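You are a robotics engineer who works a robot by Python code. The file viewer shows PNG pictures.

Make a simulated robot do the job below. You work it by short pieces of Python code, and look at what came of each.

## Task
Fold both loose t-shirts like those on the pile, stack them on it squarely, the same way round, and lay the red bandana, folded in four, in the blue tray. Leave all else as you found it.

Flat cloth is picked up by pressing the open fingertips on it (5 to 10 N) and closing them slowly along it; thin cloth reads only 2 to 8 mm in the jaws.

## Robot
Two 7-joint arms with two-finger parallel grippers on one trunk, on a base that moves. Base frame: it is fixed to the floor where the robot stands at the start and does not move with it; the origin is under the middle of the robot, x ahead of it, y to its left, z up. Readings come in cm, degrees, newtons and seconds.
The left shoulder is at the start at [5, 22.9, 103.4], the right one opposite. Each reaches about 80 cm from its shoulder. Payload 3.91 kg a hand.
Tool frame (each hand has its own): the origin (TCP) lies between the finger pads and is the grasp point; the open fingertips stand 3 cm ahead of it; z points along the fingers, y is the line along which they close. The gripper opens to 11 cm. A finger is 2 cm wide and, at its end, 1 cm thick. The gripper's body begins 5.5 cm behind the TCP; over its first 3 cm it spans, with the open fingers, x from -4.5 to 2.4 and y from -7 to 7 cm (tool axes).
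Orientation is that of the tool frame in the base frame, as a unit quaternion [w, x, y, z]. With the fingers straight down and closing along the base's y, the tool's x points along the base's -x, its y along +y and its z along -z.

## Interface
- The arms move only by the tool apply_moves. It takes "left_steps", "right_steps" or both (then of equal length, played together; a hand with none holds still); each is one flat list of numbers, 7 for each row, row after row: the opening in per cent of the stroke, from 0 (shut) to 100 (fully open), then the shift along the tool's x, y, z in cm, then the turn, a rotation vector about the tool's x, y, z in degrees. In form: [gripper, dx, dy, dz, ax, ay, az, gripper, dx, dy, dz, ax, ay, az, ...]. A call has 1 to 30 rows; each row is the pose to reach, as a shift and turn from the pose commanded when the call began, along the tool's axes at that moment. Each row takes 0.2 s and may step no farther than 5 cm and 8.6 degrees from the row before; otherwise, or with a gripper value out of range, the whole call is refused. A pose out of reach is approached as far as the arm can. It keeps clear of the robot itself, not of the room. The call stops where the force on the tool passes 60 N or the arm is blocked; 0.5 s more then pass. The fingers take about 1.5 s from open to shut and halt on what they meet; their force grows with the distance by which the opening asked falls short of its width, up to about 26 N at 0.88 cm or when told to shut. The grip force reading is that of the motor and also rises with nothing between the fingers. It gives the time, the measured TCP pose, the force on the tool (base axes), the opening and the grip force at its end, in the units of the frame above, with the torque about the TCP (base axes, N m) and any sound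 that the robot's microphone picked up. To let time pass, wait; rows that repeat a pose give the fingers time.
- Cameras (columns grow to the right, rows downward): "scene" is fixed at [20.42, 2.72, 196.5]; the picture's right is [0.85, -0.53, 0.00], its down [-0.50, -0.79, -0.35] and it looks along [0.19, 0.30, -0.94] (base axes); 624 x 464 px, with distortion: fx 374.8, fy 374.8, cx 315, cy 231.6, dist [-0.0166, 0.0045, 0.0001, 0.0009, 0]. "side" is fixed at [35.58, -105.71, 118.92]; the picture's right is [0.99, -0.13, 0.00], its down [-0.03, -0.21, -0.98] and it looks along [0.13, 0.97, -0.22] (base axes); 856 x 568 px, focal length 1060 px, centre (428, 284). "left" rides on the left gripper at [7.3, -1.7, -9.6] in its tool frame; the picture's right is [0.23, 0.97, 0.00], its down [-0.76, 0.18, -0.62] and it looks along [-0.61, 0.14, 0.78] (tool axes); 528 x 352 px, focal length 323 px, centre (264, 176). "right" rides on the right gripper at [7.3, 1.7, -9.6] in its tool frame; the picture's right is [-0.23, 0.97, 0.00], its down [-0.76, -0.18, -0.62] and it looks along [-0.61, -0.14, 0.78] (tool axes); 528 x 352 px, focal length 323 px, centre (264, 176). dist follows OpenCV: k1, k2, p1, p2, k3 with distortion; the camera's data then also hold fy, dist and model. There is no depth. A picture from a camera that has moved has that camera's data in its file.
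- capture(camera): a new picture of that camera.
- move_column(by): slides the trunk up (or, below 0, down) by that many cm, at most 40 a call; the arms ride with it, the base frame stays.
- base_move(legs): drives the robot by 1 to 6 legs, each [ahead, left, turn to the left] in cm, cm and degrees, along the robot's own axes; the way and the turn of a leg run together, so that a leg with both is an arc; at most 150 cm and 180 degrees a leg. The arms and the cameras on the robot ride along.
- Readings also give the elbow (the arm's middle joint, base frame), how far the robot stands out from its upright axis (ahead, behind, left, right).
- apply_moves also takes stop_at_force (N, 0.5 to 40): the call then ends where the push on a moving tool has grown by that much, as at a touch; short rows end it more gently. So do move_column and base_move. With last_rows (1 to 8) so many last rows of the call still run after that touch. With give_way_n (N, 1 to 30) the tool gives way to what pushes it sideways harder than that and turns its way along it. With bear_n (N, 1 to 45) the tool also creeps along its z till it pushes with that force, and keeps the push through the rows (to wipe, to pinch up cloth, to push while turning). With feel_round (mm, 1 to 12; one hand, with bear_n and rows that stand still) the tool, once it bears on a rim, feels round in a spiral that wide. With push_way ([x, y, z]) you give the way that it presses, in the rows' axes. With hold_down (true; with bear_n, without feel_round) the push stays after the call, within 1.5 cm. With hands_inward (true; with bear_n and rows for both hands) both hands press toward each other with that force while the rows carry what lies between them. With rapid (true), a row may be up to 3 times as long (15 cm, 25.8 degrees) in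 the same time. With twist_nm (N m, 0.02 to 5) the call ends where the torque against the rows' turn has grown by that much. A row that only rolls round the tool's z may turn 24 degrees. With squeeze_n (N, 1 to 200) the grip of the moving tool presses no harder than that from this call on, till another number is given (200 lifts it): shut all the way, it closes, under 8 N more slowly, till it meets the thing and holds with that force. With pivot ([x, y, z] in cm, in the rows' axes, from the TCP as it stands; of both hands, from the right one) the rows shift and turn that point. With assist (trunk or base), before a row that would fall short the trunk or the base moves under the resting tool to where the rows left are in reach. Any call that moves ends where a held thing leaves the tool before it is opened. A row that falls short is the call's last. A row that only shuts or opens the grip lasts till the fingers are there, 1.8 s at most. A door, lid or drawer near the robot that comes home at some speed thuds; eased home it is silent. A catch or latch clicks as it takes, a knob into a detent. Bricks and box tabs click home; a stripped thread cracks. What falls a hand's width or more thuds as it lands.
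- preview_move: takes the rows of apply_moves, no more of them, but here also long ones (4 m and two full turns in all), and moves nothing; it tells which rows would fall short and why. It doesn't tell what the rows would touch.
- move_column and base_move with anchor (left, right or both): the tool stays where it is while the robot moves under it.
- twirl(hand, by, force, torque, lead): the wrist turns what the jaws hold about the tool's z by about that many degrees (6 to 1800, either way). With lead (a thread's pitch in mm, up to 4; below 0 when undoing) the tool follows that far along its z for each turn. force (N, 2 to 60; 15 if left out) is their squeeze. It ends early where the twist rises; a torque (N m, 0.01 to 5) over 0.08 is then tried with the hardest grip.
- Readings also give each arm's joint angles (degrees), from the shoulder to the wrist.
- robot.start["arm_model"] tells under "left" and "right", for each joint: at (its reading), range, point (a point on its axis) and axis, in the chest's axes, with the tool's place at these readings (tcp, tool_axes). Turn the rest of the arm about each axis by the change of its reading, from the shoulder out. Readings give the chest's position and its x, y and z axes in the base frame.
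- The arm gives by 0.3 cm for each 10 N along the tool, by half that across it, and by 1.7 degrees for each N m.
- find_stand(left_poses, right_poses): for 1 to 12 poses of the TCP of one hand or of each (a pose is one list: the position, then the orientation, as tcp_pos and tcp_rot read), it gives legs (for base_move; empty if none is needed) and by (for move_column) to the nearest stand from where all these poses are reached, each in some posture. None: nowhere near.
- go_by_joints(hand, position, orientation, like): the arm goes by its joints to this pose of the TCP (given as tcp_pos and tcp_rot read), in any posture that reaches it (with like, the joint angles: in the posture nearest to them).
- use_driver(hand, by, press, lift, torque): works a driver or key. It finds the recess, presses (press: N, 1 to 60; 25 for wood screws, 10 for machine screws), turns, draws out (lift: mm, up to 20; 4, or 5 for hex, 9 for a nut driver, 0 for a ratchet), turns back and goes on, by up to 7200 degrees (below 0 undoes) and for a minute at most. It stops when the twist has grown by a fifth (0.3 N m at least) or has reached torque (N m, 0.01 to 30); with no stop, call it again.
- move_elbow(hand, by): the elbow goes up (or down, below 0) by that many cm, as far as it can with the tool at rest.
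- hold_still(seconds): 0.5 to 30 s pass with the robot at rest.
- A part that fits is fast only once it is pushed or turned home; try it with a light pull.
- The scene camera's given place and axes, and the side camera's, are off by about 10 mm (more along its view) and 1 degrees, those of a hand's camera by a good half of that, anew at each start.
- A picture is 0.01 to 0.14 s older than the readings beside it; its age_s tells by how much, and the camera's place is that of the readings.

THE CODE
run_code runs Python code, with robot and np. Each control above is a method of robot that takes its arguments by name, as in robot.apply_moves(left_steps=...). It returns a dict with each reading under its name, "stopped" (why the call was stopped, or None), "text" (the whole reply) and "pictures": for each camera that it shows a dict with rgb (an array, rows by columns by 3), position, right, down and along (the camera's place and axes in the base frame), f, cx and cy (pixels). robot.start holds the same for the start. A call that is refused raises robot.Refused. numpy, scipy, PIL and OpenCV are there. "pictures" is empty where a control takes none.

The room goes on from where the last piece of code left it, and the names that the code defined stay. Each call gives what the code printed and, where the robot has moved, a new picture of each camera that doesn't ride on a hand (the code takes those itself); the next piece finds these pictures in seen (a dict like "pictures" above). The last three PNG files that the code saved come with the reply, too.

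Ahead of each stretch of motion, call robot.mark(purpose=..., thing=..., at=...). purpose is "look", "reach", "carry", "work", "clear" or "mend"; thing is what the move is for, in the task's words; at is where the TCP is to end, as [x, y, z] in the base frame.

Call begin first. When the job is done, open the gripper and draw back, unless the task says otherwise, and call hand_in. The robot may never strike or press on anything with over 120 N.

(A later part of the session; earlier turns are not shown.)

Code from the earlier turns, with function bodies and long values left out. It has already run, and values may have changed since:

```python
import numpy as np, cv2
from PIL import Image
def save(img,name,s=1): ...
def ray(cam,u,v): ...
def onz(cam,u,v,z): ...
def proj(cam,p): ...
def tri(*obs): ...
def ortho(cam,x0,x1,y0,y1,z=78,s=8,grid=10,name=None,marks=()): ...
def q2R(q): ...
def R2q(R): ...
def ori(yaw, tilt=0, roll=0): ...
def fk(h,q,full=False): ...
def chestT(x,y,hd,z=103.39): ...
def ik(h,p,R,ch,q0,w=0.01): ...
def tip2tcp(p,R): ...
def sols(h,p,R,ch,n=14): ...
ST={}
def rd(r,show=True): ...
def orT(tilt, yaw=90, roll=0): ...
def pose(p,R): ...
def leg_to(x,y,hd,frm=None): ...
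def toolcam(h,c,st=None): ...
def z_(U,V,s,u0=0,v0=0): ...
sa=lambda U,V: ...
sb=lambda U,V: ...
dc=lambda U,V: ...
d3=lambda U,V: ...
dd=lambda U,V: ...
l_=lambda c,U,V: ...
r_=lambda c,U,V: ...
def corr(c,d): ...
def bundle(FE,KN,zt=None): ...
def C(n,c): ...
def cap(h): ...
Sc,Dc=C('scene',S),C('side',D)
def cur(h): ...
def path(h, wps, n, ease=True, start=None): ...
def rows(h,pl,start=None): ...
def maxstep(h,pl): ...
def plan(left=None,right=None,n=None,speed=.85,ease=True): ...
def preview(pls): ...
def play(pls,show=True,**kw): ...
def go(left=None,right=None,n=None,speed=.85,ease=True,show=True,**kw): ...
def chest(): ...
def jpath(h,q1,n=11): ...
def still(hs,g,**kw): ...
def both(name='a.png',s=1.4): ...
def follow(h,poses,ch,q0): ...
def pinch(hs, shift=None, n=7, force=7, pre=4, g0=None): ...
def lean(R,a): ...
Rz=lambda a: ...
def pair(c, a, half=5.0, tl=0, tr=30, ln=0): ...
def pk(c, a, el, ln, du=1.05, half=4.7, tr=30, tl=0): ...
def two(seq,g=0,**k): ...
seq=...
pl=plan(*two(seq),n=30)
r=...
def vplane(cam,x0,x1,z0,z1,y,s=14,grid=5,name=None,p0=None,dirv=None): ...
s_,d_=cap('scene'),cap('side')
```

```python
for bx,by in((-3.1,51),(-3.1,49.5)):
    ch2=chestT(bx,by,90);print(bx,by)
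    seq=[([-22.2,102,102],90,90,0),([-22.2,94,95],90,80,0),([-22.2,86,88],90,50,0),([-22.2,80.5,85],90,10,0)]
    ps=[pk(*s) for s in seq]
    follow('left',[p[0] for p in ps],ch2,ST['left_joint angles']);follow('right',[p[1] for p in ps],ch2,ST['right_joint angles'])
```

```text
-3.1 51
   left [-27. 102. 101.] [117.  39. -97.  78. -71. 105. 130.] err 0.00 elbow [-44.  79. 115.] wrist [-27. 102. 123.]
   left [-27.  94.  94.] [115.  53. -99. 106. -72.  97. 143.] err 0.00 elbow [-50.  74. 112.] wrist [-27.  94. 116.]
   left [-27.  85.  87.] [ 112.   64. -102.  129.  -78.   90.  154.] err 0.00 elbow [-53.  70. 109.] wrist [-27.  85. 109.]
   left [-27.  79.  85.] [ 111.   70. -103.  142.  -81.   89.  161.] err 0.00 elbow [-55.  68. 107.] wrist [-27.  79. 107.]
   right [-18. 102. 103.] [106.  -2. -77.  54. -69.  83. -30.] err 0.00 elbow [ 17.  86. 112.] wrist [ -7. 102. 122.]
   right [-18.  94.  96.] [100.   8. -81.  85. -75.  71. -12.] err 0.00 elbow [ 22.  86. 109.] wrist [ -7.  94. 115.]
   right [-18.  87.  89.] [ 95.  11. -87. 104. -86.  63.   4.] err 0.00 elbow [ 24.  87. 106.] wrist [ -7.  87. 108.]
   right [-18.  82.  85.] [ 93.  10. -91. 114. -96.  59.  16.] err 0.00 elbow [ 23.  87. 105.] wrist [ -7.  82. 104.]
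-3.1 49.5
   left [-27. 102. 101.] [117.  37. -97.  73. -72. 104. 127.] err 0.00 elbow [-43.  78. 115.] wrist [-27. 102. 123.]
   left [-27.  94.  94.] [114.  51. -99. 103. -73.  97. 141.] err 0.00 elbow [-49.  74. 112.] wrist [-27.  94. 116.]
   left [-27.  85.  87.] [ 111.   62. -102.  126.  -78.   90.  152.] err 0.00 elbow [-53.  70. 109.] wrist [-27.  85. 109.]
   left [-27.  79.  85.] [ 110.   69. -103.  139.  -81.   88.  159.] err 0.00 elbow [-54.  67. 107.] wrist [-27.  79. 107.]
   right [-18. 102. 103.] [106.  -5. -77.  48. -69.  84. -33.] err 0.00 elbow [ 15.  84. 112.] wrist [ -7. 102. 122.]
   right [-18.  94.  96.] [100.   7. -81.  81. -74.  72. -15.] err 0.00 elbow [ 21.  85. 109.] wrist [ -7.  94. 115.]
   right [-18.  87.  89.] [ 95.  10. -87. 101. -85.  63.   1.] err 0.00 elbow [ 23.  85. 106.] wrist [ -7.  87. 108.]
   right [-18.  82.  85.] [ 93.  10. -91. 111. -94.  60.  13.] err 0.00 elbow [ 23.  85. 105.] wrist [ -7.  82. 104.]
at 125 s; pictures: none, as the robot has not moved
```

```python
robot.mark(purpose='carry',thing='folded purple t-shirt',at=[-22,102,107])
r=rd(robot.base_move(legs=[leg_to(-3.1,50.5,90)]))
L25,R25=both()
s_,d_=cap('scene'),cap('side')
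save(np.hstack([vplane(s_,-40,-3,75,112,102,s=17),vplane(d_,-40,-3,75,112,102,s=17)]),'b.png')
```

```text
t 127.5 stopped: None
  left tcp [-26.94 102.22 105.6 ] tip [-26.94 102.2  102.6 ] z [ 0.   -0.01 -1.  ] F [0.1, 0.0, -0.3] gap 0.69 grip 22.0 q [118.2, 36.7, -96.7, 72.8, -71.0, 106.5, 127.6] elb [-42.92, 78.49, 115.51]
  right tcp [-15.86 102.4  107.39] tip [-17.37 102.36 104.8 ] z [-0.5  -0.01 -0.86] F [-0.5, -0.7, -0.7] gap 0.69 grip 20.3 q [107.4, -5.1, -76.1, 45.8, -67.6, 86.0, -33.6] elb [15.09, 84.5, 113.09]
  base [-3.13, 50.2, 89.7] chest [-3.09, 50.36, 103.44]
at 129 s; pictures: scene, side, a.png, b.png
```

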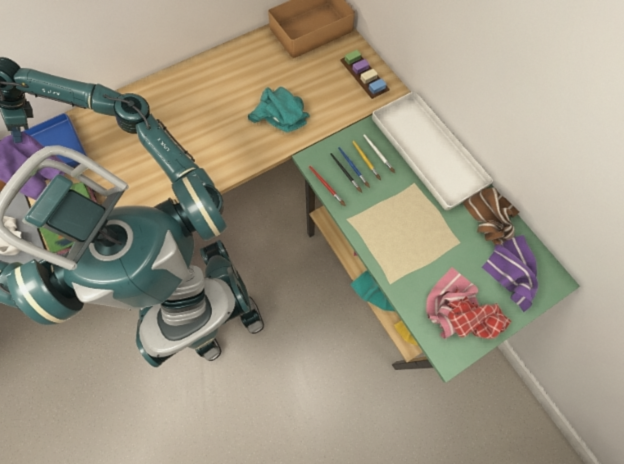

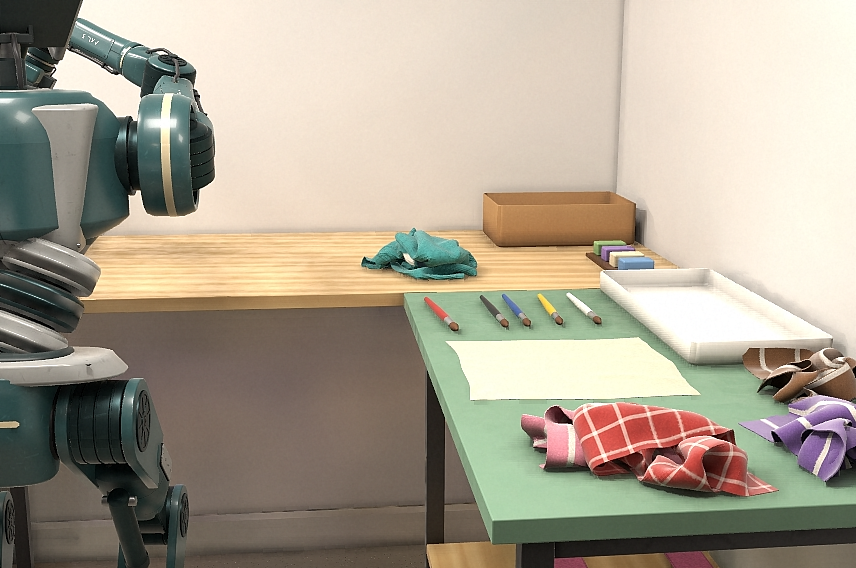

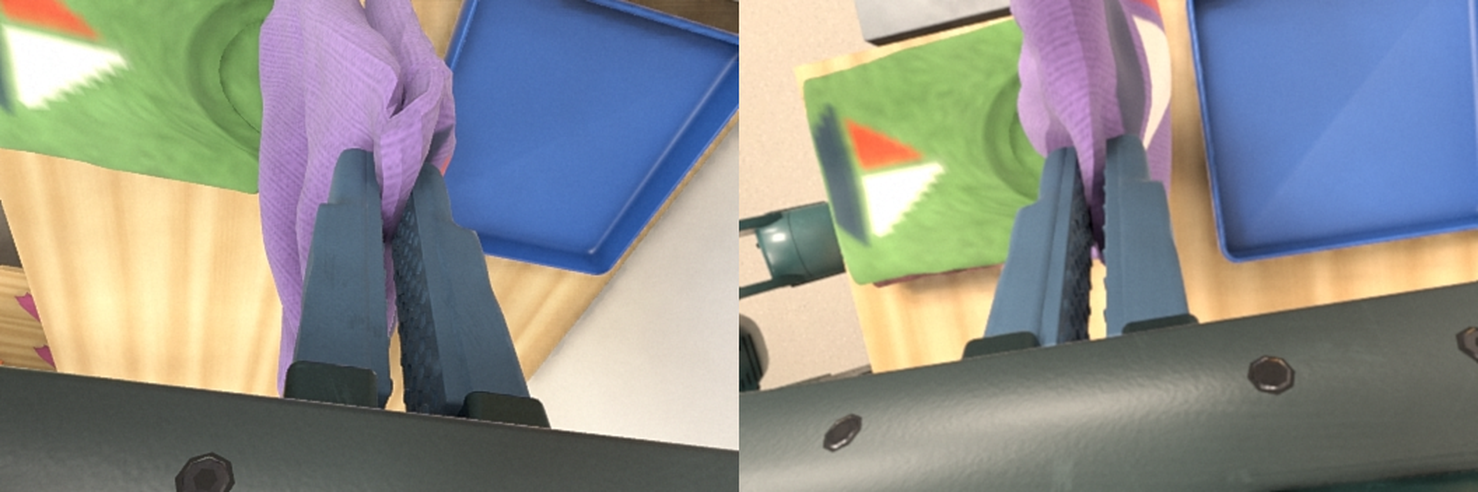

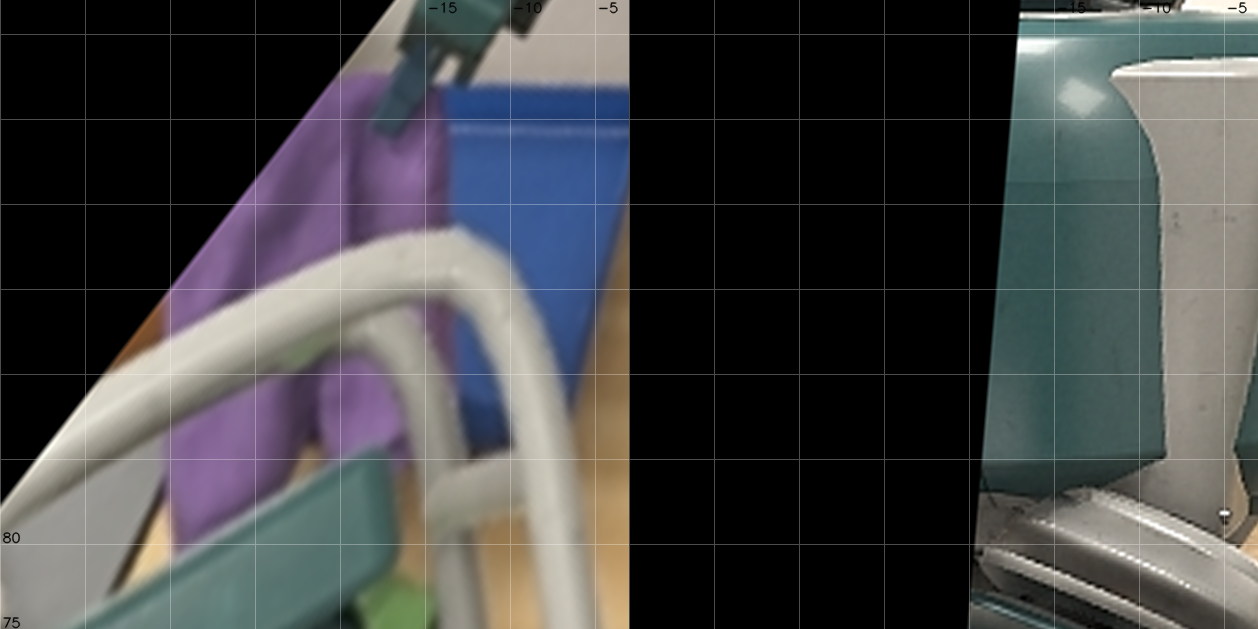

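```python
robot.mark(purpose='carry',thing='folded purple t-shirt onto the pile',at=[-22,80.6,88])
seq=[([-21.9,101,101],90,90,0,.14),([-21.9,97,98.3],90,80,-3,.3),([-21.9,90,92],90,55,-9,.58),([-21.9,84,87],90,25,-16,.83),([-21.9,80.8,85.3],90,3,-22,1)]
wl=[];wr=[]
for c,a,el,ln,t in seq:
    l,_=pk(c,a,el,ln*.15);_,r_=pk(c,a,el,ln);wl.append((*l,0,t));wr.append((*r_,0,t))
pl=plan(wl,wr,n=22);r=preview(pl)
if 'every row' in r['text']:
    r=play(pl)
    L26,R26=both()
    a=ortho(L26,-38,-6,72,106,z=84.3,s=20,grid=5);b=ortho(R26,-38,-6,72,106,z=84.3,s=20,grid=5)
    save(np.hstack([a,b]),'b.png')
```

```text
22 rows; every row is in reach
t 133.3 stopped: None
  left tcp [-26.62  79.8   88.45] tip [-26.62  79.99  85.46] z [-0.    0.06 -1.  ] F [0.6, 4.2, 7.1] gap 0.74 grip 23.3 q [110.2, 70.1, -101.4, 142.3, -83.3, 88.1, 161.7] elb [-54.5, 67.2, 107.4]
  right tcp [-15.74  81.01  88.09] tip [-17.25  82.02  85.7 ] z [-0.5   0.34 -0.8 ] F [-1.1, 3.0, 8.1] gap 0.74 grip 21.2 q [99.7, 6.2, -97.2, 123.6, -121.0, 63.8, 31.7] elb [21.19, 86.0, 108.4]
  base [-3.17, 50.2, 89.7] chest [-3.11, 50.35, 103.47]
at 135 s; pictures: scene, side, a.png, b.png
```

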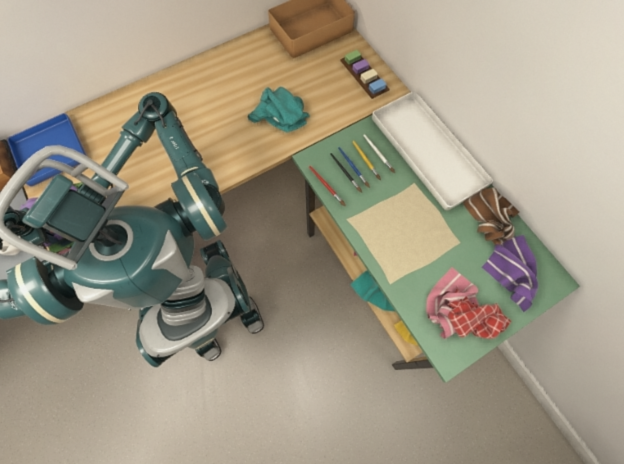

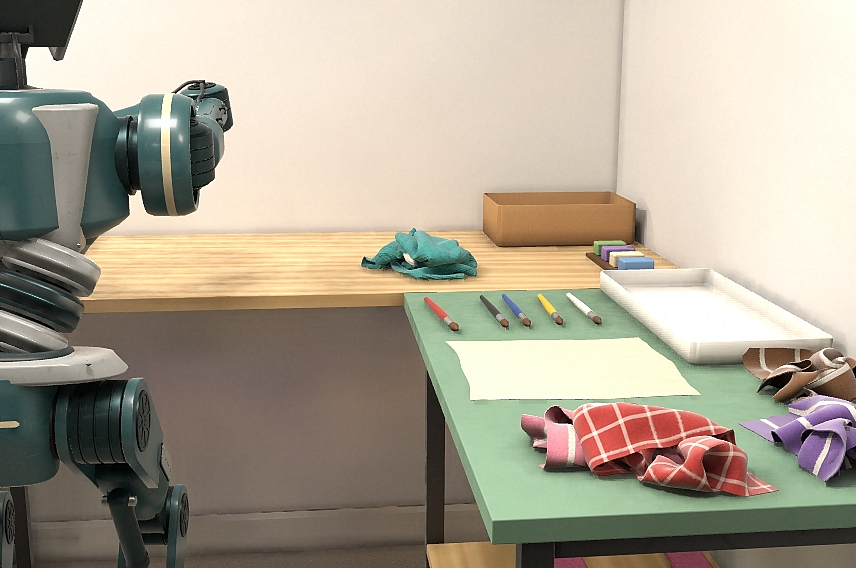

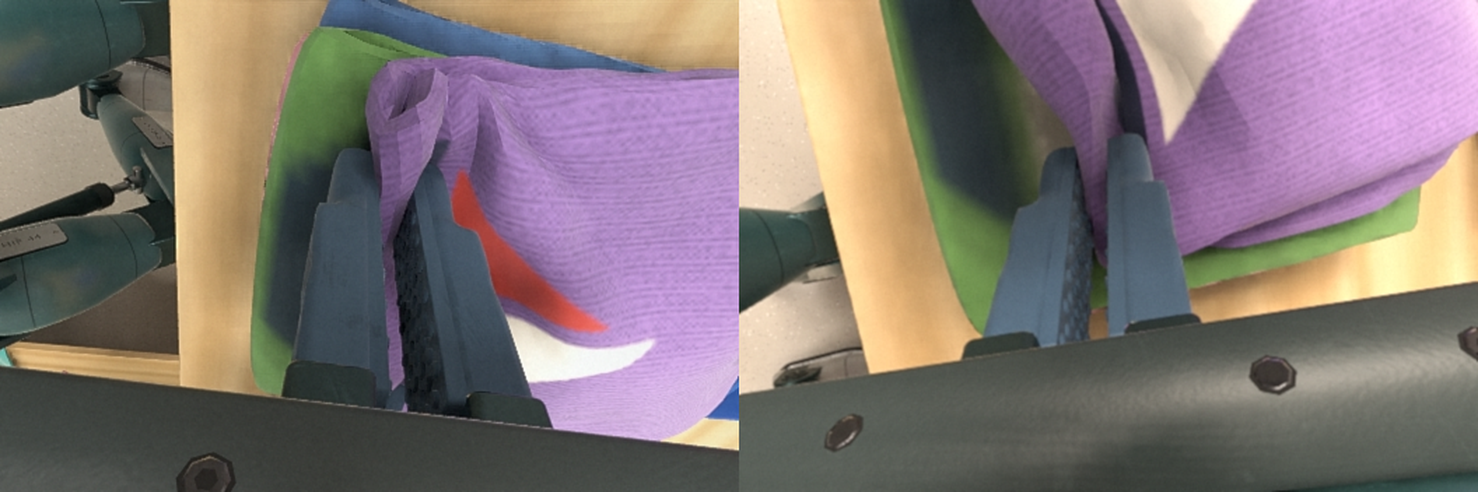

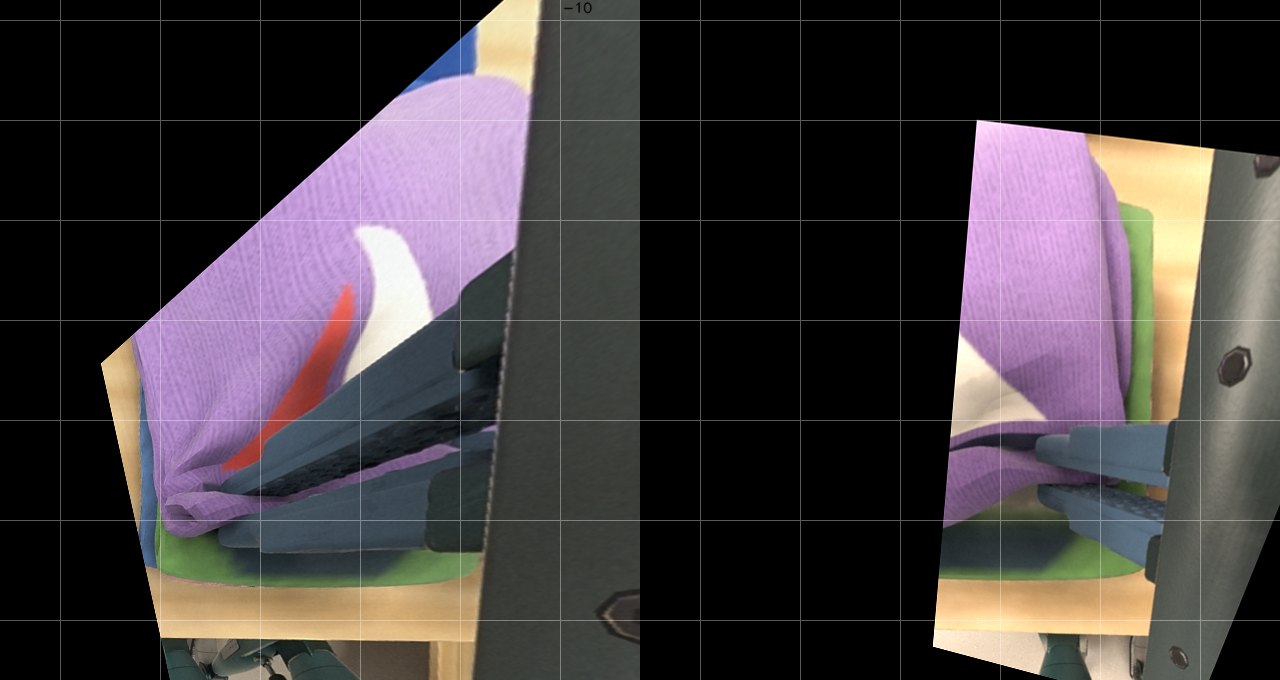

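```python
robot.mark(purpose='clear',thing='folded purple t-shirt',at=[-22,86,101])
l,_=pk([-21.9,80.8,85.3],90,3,-3);_,r_=pk([-21.9,80.8,85.3],90,3,-22)
wl=[([-26.6,79.3,86],l[1],28,.2),([-26.6,78.3,89],l[1],34,.42),([-28,87,99],orT(15,165),60,1)]
wr=[([-17.2,80.6,86.2],r_[1],28,.2),([-16.6,78.3,89],r_[1],34,.42),([-12,88,98],orT(20,160),60,1)]
pl=plan(wl,wr,n=16);r=preview(pl)
if 'every row' in r['text']:
    r=play(pl)
    L27,R27=both()
    a=ortho(L27,-38,-6,72,106,z=85,s=20,grid=5);b=ortho(R27,-38,-6,72,106,z=85,s=20,grid=5)
    save(np.hstack([a,b]),'b.png')
```

```text
16 rows; every row is in reach
t 139.5 stopped: None
  left tcp [-27.3   86.69 101.61] tip [-28.04  86.87  98.71] z [-0.25  0.06 -0.97] F [0.0, -0.2, 0.0] gap 6.69 grip 0.0 q [131.6, 51.2, -105.0, 118.7, -68.7, 105.4, 138.3] elb [-48.99, 71.4, 116.92]
  right tcp [-11.12  87.67 100.45] tip [-12.07  87.99  97.62] z [-0.32  0.11 -0.94] F [-0.4, -0.4, -0.5] gap 6.62 grip 0.1 q [106.4, 12.1, -79.5, 100.8, -78.0, 81.9, 22.0] elb [24.41, 84.7, 112.38]
  base [-3.17, 50.19, 89.7] chest [-3.14, 50.34, 103.36]
at 140 s; pictures: scene, side, a.png, b.png
```

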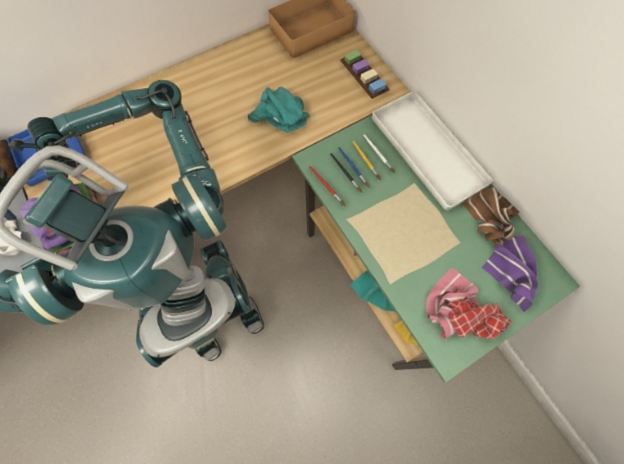

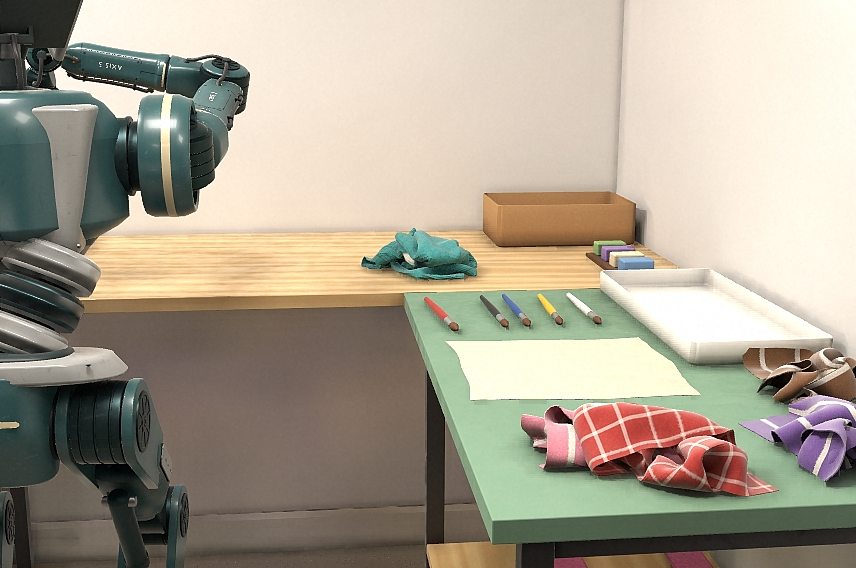

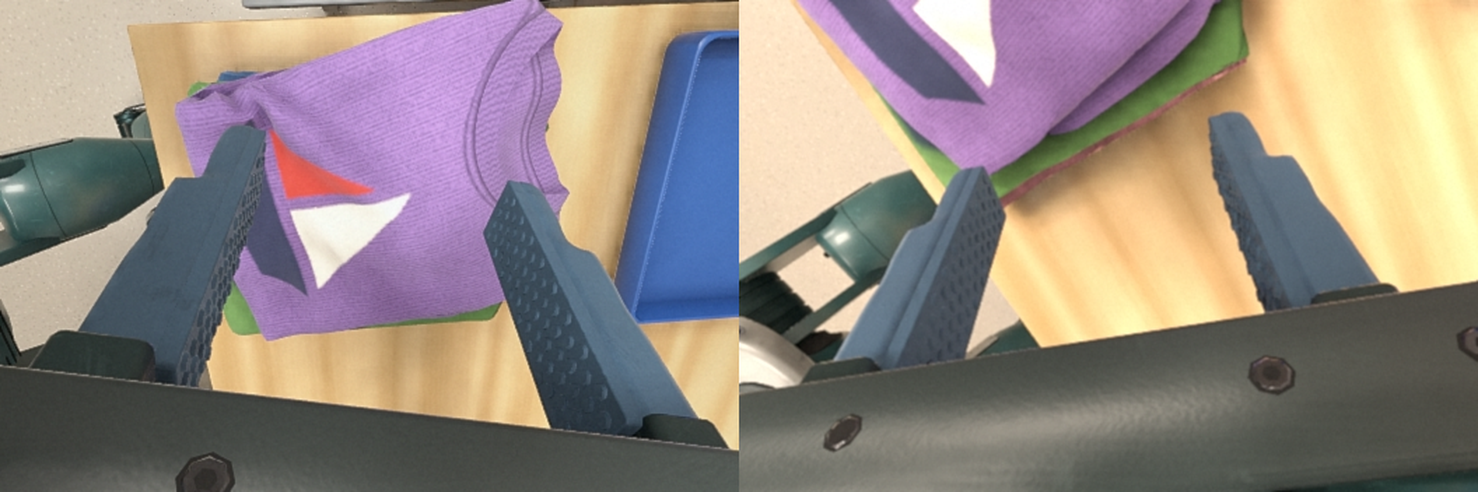

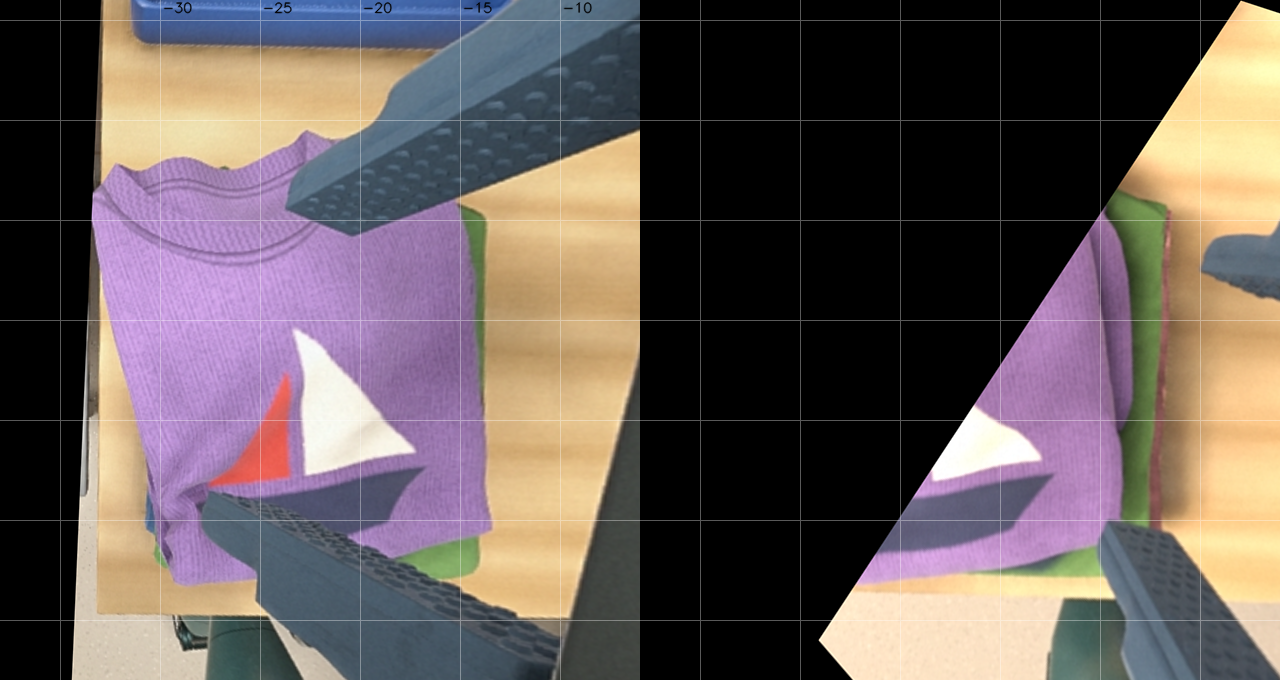

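```python
A=lambda c,u,v:(c,*z_(u,v,1.4)); B=lambda c,u,v:(c,*z_(u-739,v,1.4))
print(tri(A(L27,318,288),B(R27,993,87)),tri(A(L27,307,294),B(R27,984,104)),tri(A(L27,292,211),B(R27,914,9)),tri(A(L27,411,194),A(L26,655,341)),tri(A(L27,373,190),A(L26,608,327)))
print('green near-right',tri(A(L27,497,314),B(R27,1249,56)))
s_=cap('scene');save(s_['rgb'][150:280,0:130],'a.png',8)
save(L27['rgb'][0:260,80:460],'b.png',3.5)
print(L27['position'],R27['position'])
```

```text
(array([-17.66,  83.46,  85.72]), [0.02, 0.02]) (array([-17.25,  82.61,  85.75]), [0.13, 0.13]) (array([-22.95,  82.37,  85.79]), [0.1, 0.1]) (array([-24.26,  89.15,  88.08]), [0.04, 0.04]) (array([-24.66,  87.14,  88.12]), [0.0, 0.0])
green near-right (array([-11.43,  96.74,  81.06]), [0.27, 0.27])
[-31.86144608  85.80497272 111.02284124] [-13.22243576  90.60839516 111.08224975]
at 140 s; pictures: a.png, b.png
```

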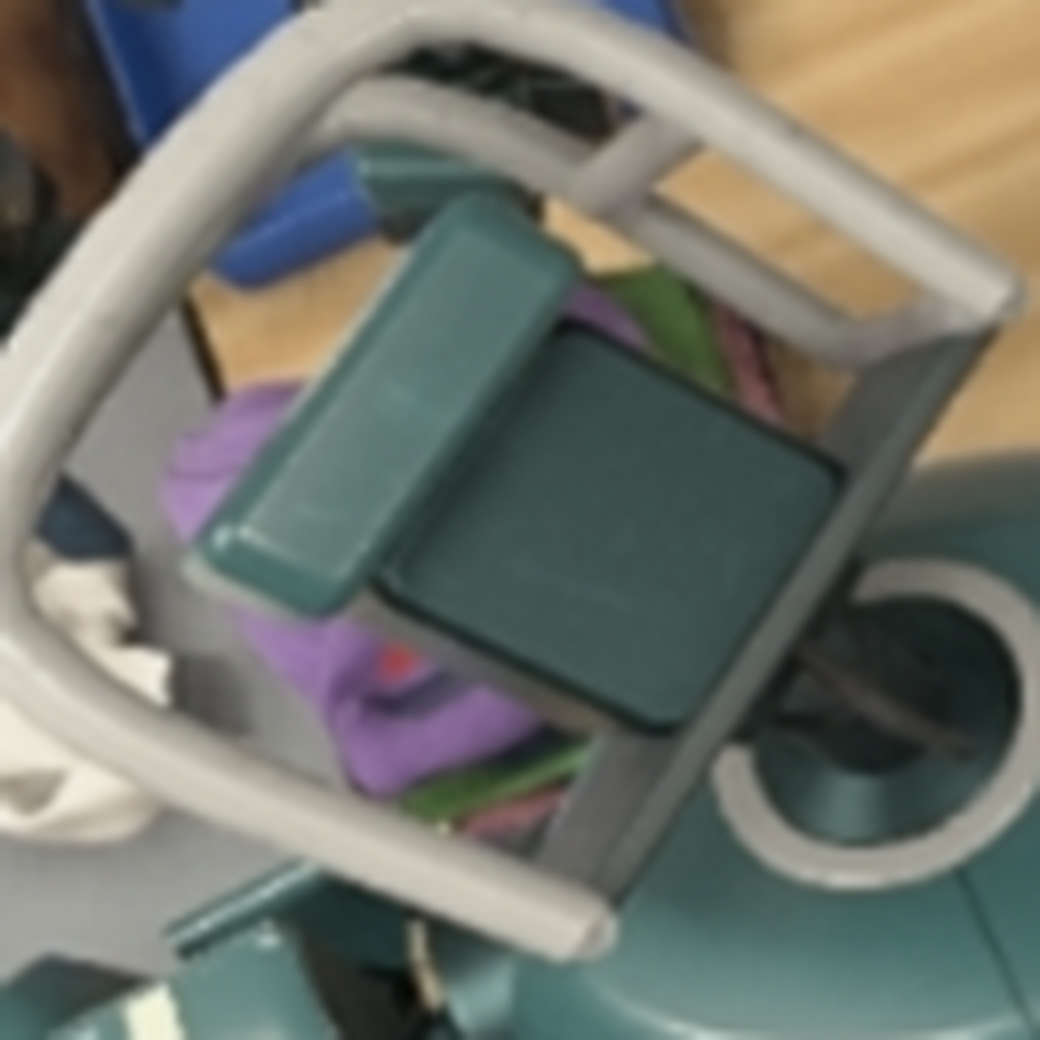

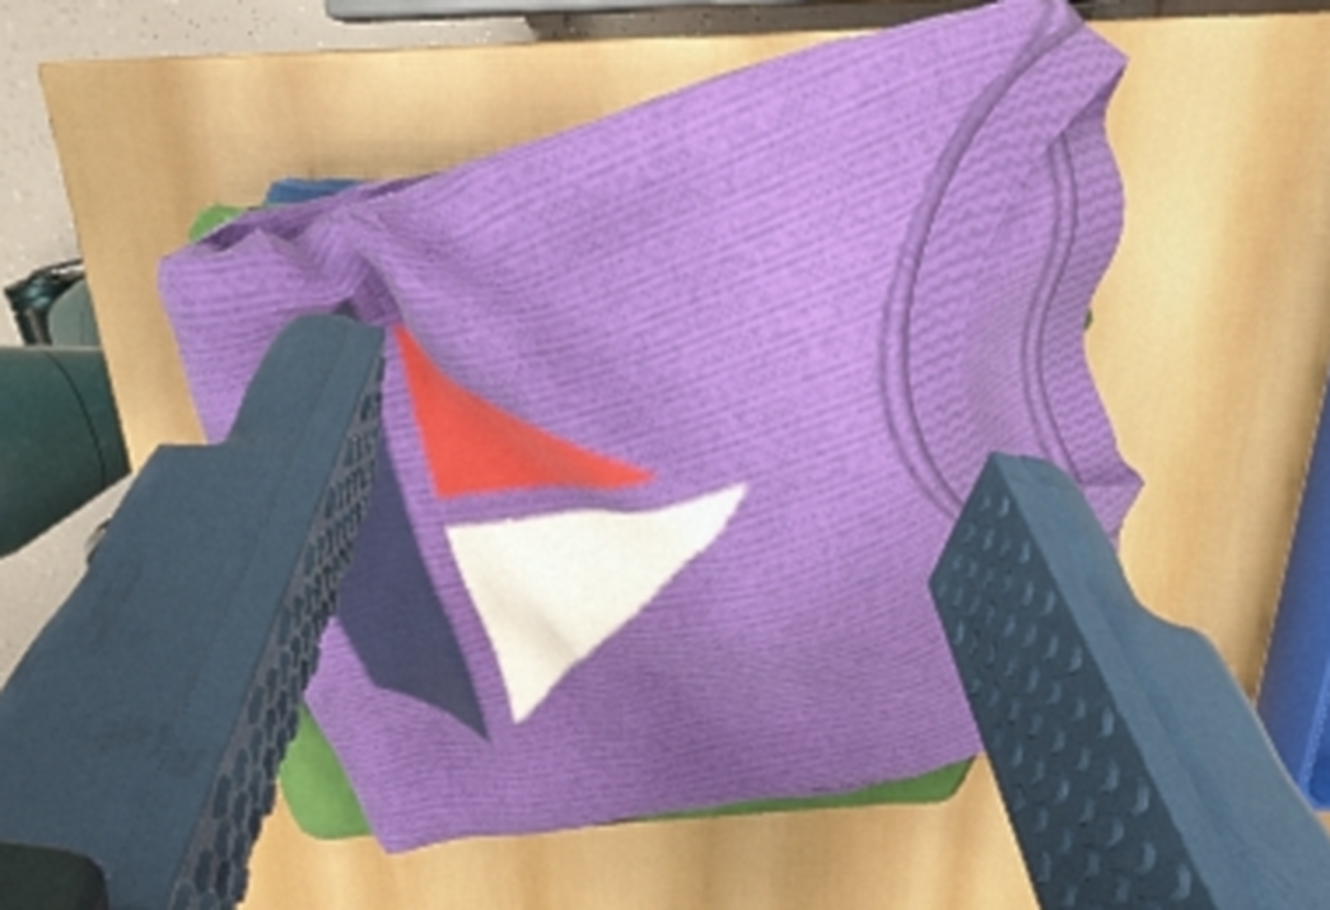

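```python
from scipy.ndimage import uniform_filter,gaussian_filter,median_filter
def cmap(Z,z0,z1,mask=None):
    im=cv2.applyColorMap((np.clip((Z-z0)/(z1-z0),0,1)*255).astype(np.uint8),cv2.COLORMAP_TURBO)[:,:,::-1].copy()
    if mask is not None: im[~mask]=40
    return im
def sweep(cams,x0,x1,y0,y1,z0,z1,dz=.2,s=10,win=1.6,hp=.5):
    zs=np.arange(z0,z1,dz);sc_=[];w=int(win*s)
    for z in zs:
        gs=[]
        for c in cams:
            im=ortho(c,x0,x1,y0,y1,z=z,s=s,grid=0).astype(np.float32);g=np.log(im.mean(2)+8)
            g=gaussian_filter(g,.7)-gaussian_filter(g,hp*s);gs.append((g,im.sum(2)>0))
        t=0;n=0
        for i in range(len(gs)):
            for j in range(i):
                a,b=gs[i][0],gs[j][0];ok=uniform_filter((gs[i][1]&gs[j][1]).astype(float),w)>.98
                c=uniform_filter(a*b,w)/np.sqrt(uniform_filter(a*a,w)*uniform_filter(b*b,w)+1e-9)
                t=t+np.where(ok,np.maximum(c,0),0);n+=1
        sc_.append(t/n)
    sc_=np.array(sc_);k=sc_.argmax(0)
    return zs[k],sc_.max(0)
def showZ(Z,Q,x0,y1,s,z0,z1,thr=.5,step=2,up=2):
    im=cv2.resize(cmap(Z,z0,z1,Q>thr),None,fx=up,fy=up,interpolation=cv2.INTER_NEAREST)
    for r_ in range(s,Z.shape[0],step*s):
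        for c_ in range(s,Z.shape[1],step*s):
            if Q[r_,c_]>thr: cv2.putText(im,'%.1f'%(Z[r_,c_]%10 if 0 else Z[r_,c_]-80),(c_*up-10,r_*up+4),0,.35,(0,0,0),1,cv2.LINE_AA)
    return im
Z1,Q1=sweep([L27,L26],-36,-8,74,102,80,91);Z2,Q2=sweep([L27,R27],-36,-8,74,102,80,91)
save(np.hstack([showZ(Z1,Q1,-36,102,10,80,91),showZ(Z2,Q2,-36,102,10,80,91)]),'a.png')
```

```text
at 140 s; pictures: a.png
```

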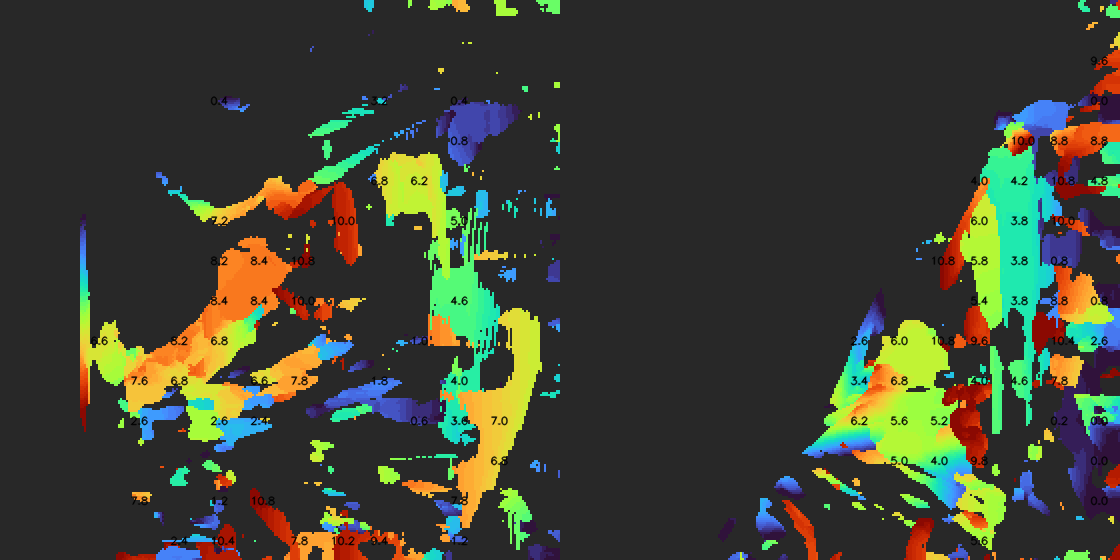

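```python
print([ (lambda o,d:(o+d*(y-o[1])/d[1]).round(1))(*ray(Dc,*z_(U,V,7,0,200))) for U,V,y in((215,288,97.5),(240,330,97.5),(50,420,78),(45,440,78))])
robot.mark(purpose='reach',thing='folded purple t-shirt, square it on the pile',at=[-23,88,92])
wl=[([-24,88,92],orT(4,185),73,.7),([-23.1,88,88.6],orT(0,190),73,1)]
wr=[([-4,90,99],orT(25,150),60,.6),([3,92,99],orT(25,140),60,1)]
pl=plan(wl,wr,speed=.6);r=preview(pl)
if 'every row' in r['text']:
    r=play(pl)
    robot.mark(purpose='work',thing='folded purple t-shirt, square it on the pile',at=[-21.7,88,88])
    r=still(['left'],[73]*10,bear_n=4)
    L28,R28=both()
```

```text
[array([-12.7,  97.5,  83.5]), array([-12.2,  97.5,  82.3]), array([-12.2,  78. ,  83.8]), array([-12.4,  78. ,  83.3])]
8 rows; every row is in reach
t 141.6 stopped: None
  left tcp [-23.1   87.97  91.6 ] tip [-23.11  87.96  88.6 ] z [-0. -0. -1.] F [-0.2, 0.2, -0.1] gap 7.91 grip 0.0 q [119.0, 52.3, -109.4, 121.0, -73.0, 84.9, 165.0] elb [-49.4, 73.61, 112.81]
  right tcp [  3.97  91.31 101.71] tip [ 3.   92.12 98.99] z [-0.32  0.27 -0.91] F [-0.7, -0.9, 0.2] gap 6.62 grip 0.1 q [106.5, 40.0, -78.2, 115.6, -80.3, 82.4, 28.7] elb [38.2, 79.19, 110.9]
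  base [-3.17, 50.19, 89.7] chest [-3.14, 50.33, 103.44]
t 144.2 stopped: None
  left tcp [-23.11  87.96  90.15] tip [-23.12  87.96  87.15] z [-0. -0. -1.] F [-0.1, 0.0, 0.5] gap 7.91 grip 0.0 q [117.4, 52.4, -110.2, 121.7, -75.0, 83.4, 165.4] elb [-49.4, 73.88, 112.21]
  right tcp [  3.93  91.23 101.72] tip [ 2.96 92.03 99.  ] z [-0.32  0.27 -0.91] F [-0.7, -0.4, 0.1] gap 6.62 grip 0.1 q [106.6, 39.9, -78.2, 115.7, -80.3, 82.4, 28.8] elb [38.19, 79.2, 111.01]
  base [-3.17, 50.19, 89.7] chest [-3.15, 50.33, 103.44]
at 144 s; pictures: scene, side, a.png
```

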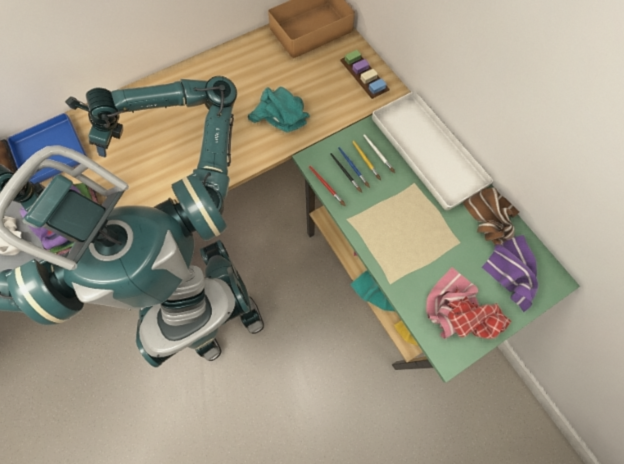

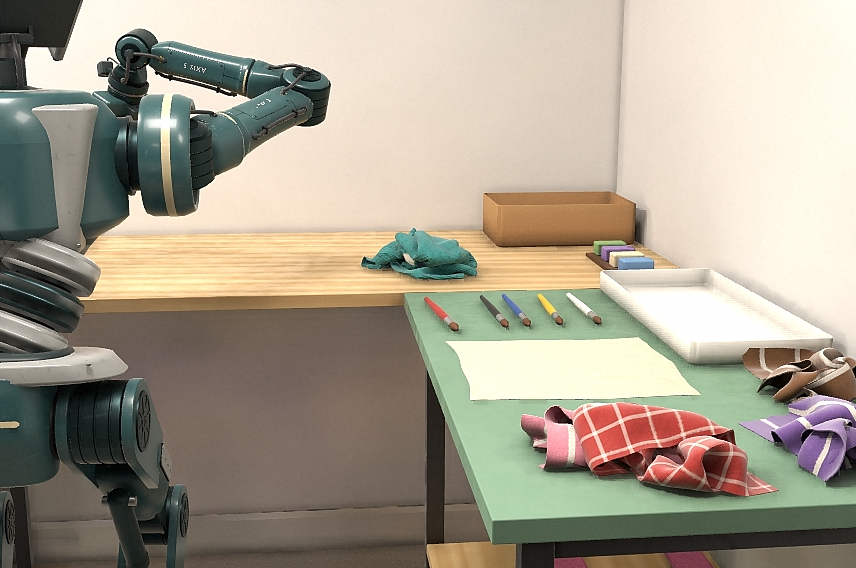

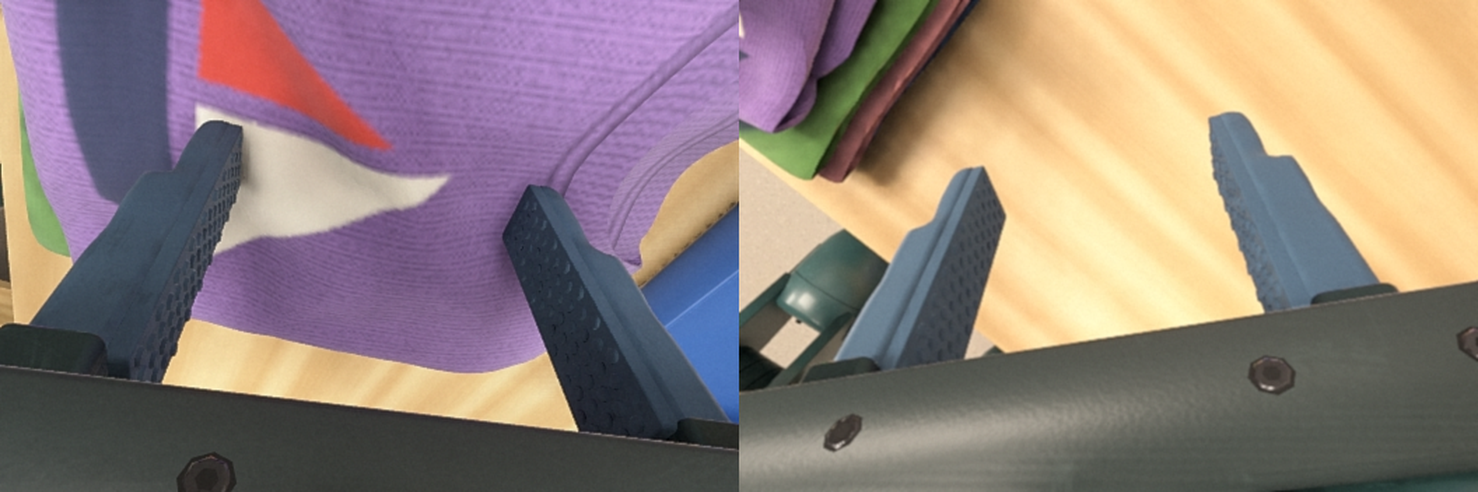

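```python
_,R=cur('left');rw=[]
for dz in (.4,.8,1.1,1.3,1.3,1.3,1.3,1.3): rw+=[73,0,0,dz,0,0,0]
for i in range(1,9):
    s=i/8;rw+=[73]+list(map(float,R.T@np.array([1.5*s,0.1*s,-1.3])))+list(map(float,R.T@np.array([0,0,-12*s])))
r=rd(robot.apply_moves(left_steps=rw,bear_n=4))
L29,R29=both()
robot.mark(purpose='clear',thing='folded purple t-shirt',at=[-25,87,102])
p,R=cur('left')
r=go([(p+[0,0,4],R,73,.35),([-26,87.5,99],orT(20,170),73,1)],n=9)
L30,R30=both('c.png')
ortho(L30,-38,-6,72,106,z=85.5,s=22,grid=5,name='b.png');
```

```text
t 148.0 stopped: None
  left tcp [-21.7   88.06  88.5 ] tip [-21.72  88.07  85.5 ] z [-0.01  0.   -1.  ] F [-2.1, 0.5, 3.5] gap 7.91 grip 0.2 q [114.2, 49.8, -109.8, 121.8, -77.6, 81.5, 156.7] elb [-48.51, 75.28, 111.6]
  right tcp [  3.92  91.21 101.73] tip [ 2.95 92.02 99.01] z [-0.32  0.27 -0.91] F [-0.7, -0.6, -0.1] gap 6.62 grip 0.1 q [106.6, 39.9, -78.2, 115.7, -80.3, 82.4, 28.8] elb [38.19, 79.2, 111.01]
  base [-3.17, 50.19, 89.7] chest [-3.16, 50.32, 103.44]
t 151.6 stopped: None
  left tcp [-24.96  87.36 101.73] tip [-25.95  87.54  98.9 ] z [-0.33  0.06 -0.94] F [0.4, -0.1, 0.0] gap 7.91 grip 0.0 q [135.2, 42.5, -110.7, 116.3, -67.0, 103.3, 145.4] elb [-45.61, 72.9, 120.09]
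  right tcp [  3.93  91.23 101.72] tip [ 2.96 92.03 99.  ] z [-0.32  0.27 -0.91] F [-0.7, -0.3, -0.2] gap 6.62 grip 0.1 q [106.5, 39.9, -78.2, 115.8, -80.4, 82.3, 28.9] elb [38.19, 79.2, 111.01]
  base [-3.17, 50.19, 89.7] chest [-3.13, 50.34, 103.49]
at 152 s; pictures: scene, side, a.png, c.png, b.png
```

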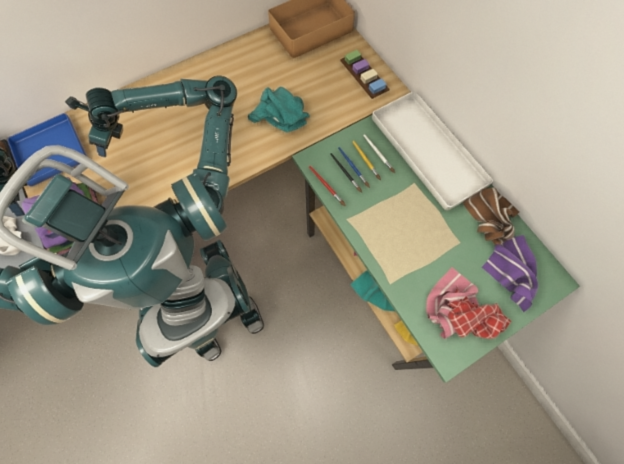

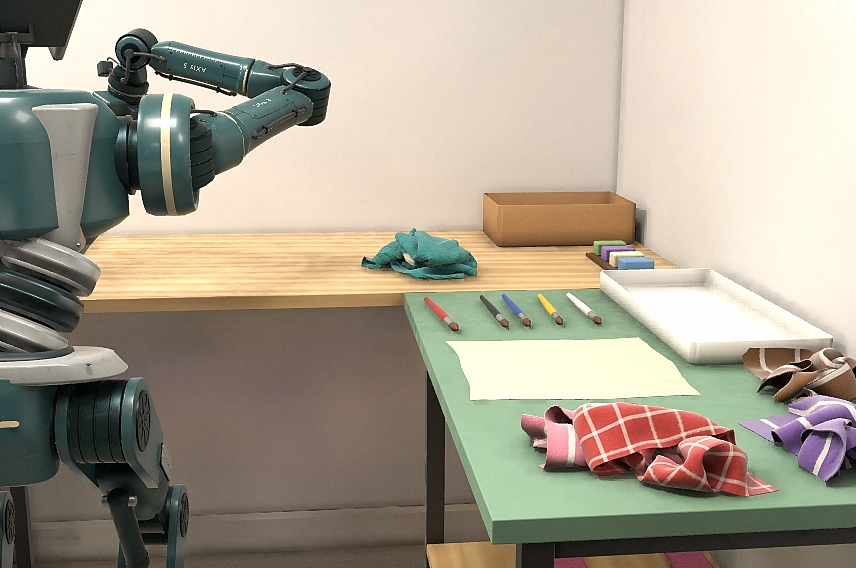

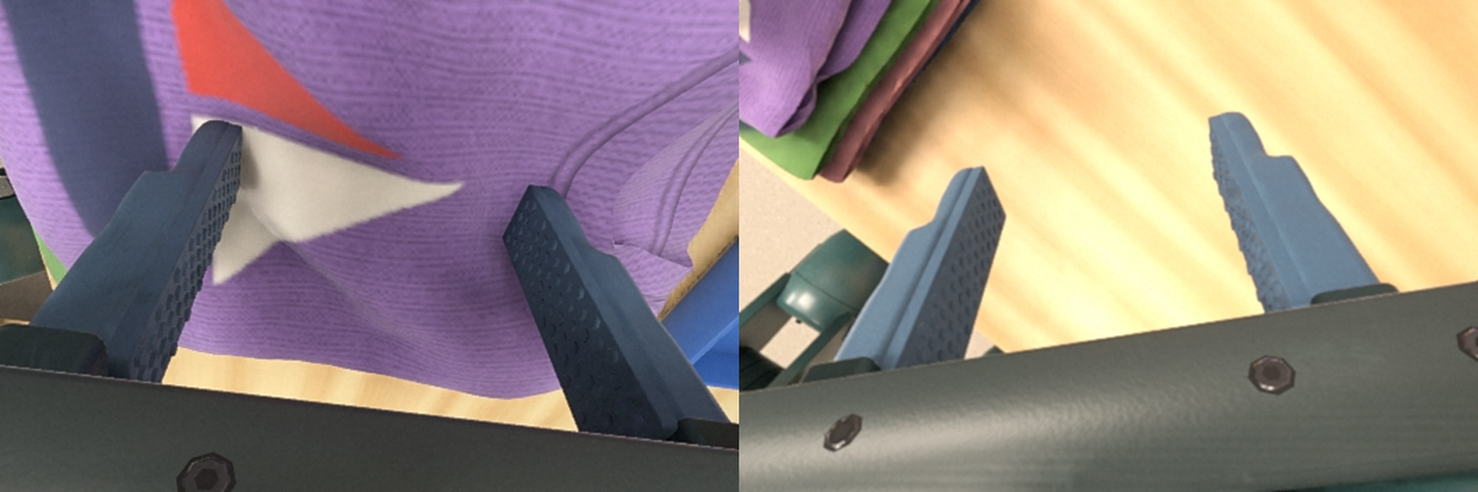

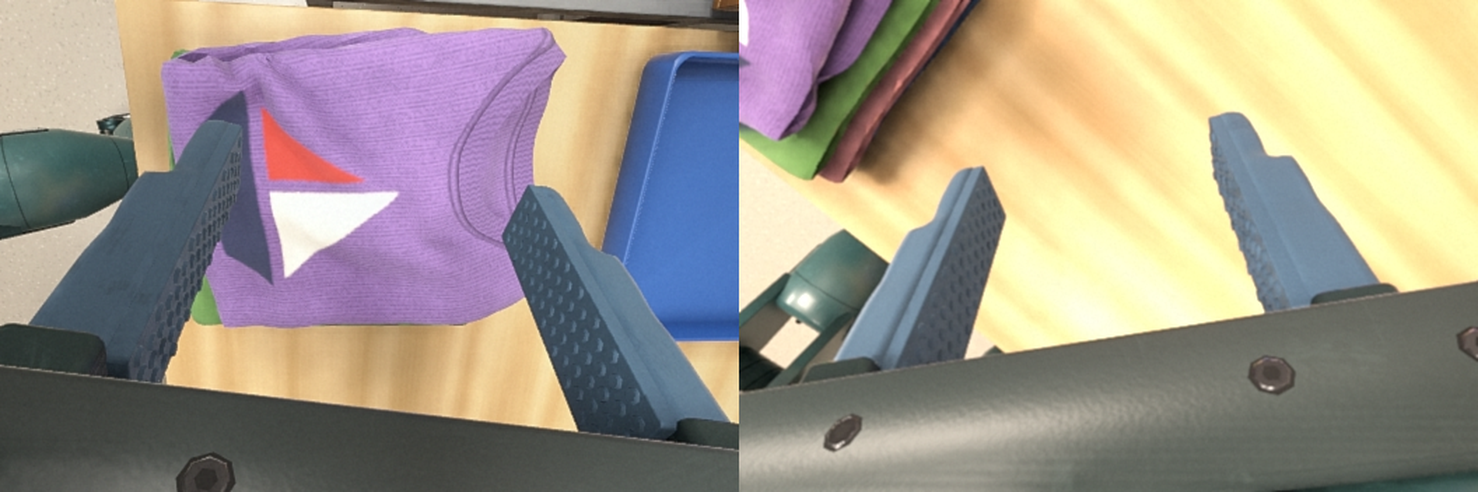

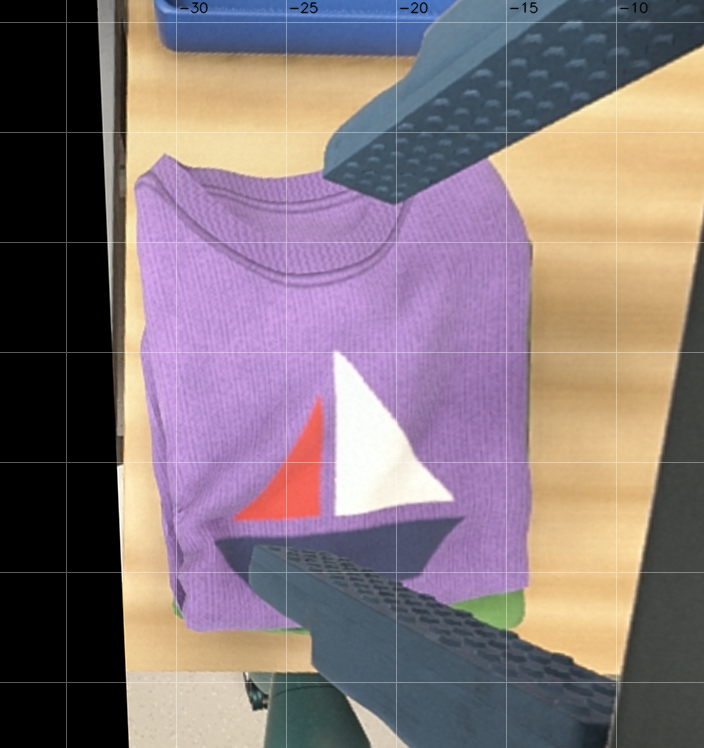

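```python
def avg(n,k=8):
    cs=[cap(n) for i in range(k)];c=dict(cs[0]);c['rgb']=np.mean([x['rgb'] for x in cs],0).round().astype(np.uint8);return c
s_,d_=avg('scene'),avg('side')
ortho(s_,42,80,72,108,z=80.5,s=28,grid=5,name='a.png')
save(d_['rgb'][215:295,350:490],'b.png',9)
```

```text
at 152 s; pictures: a.png, b.png
```

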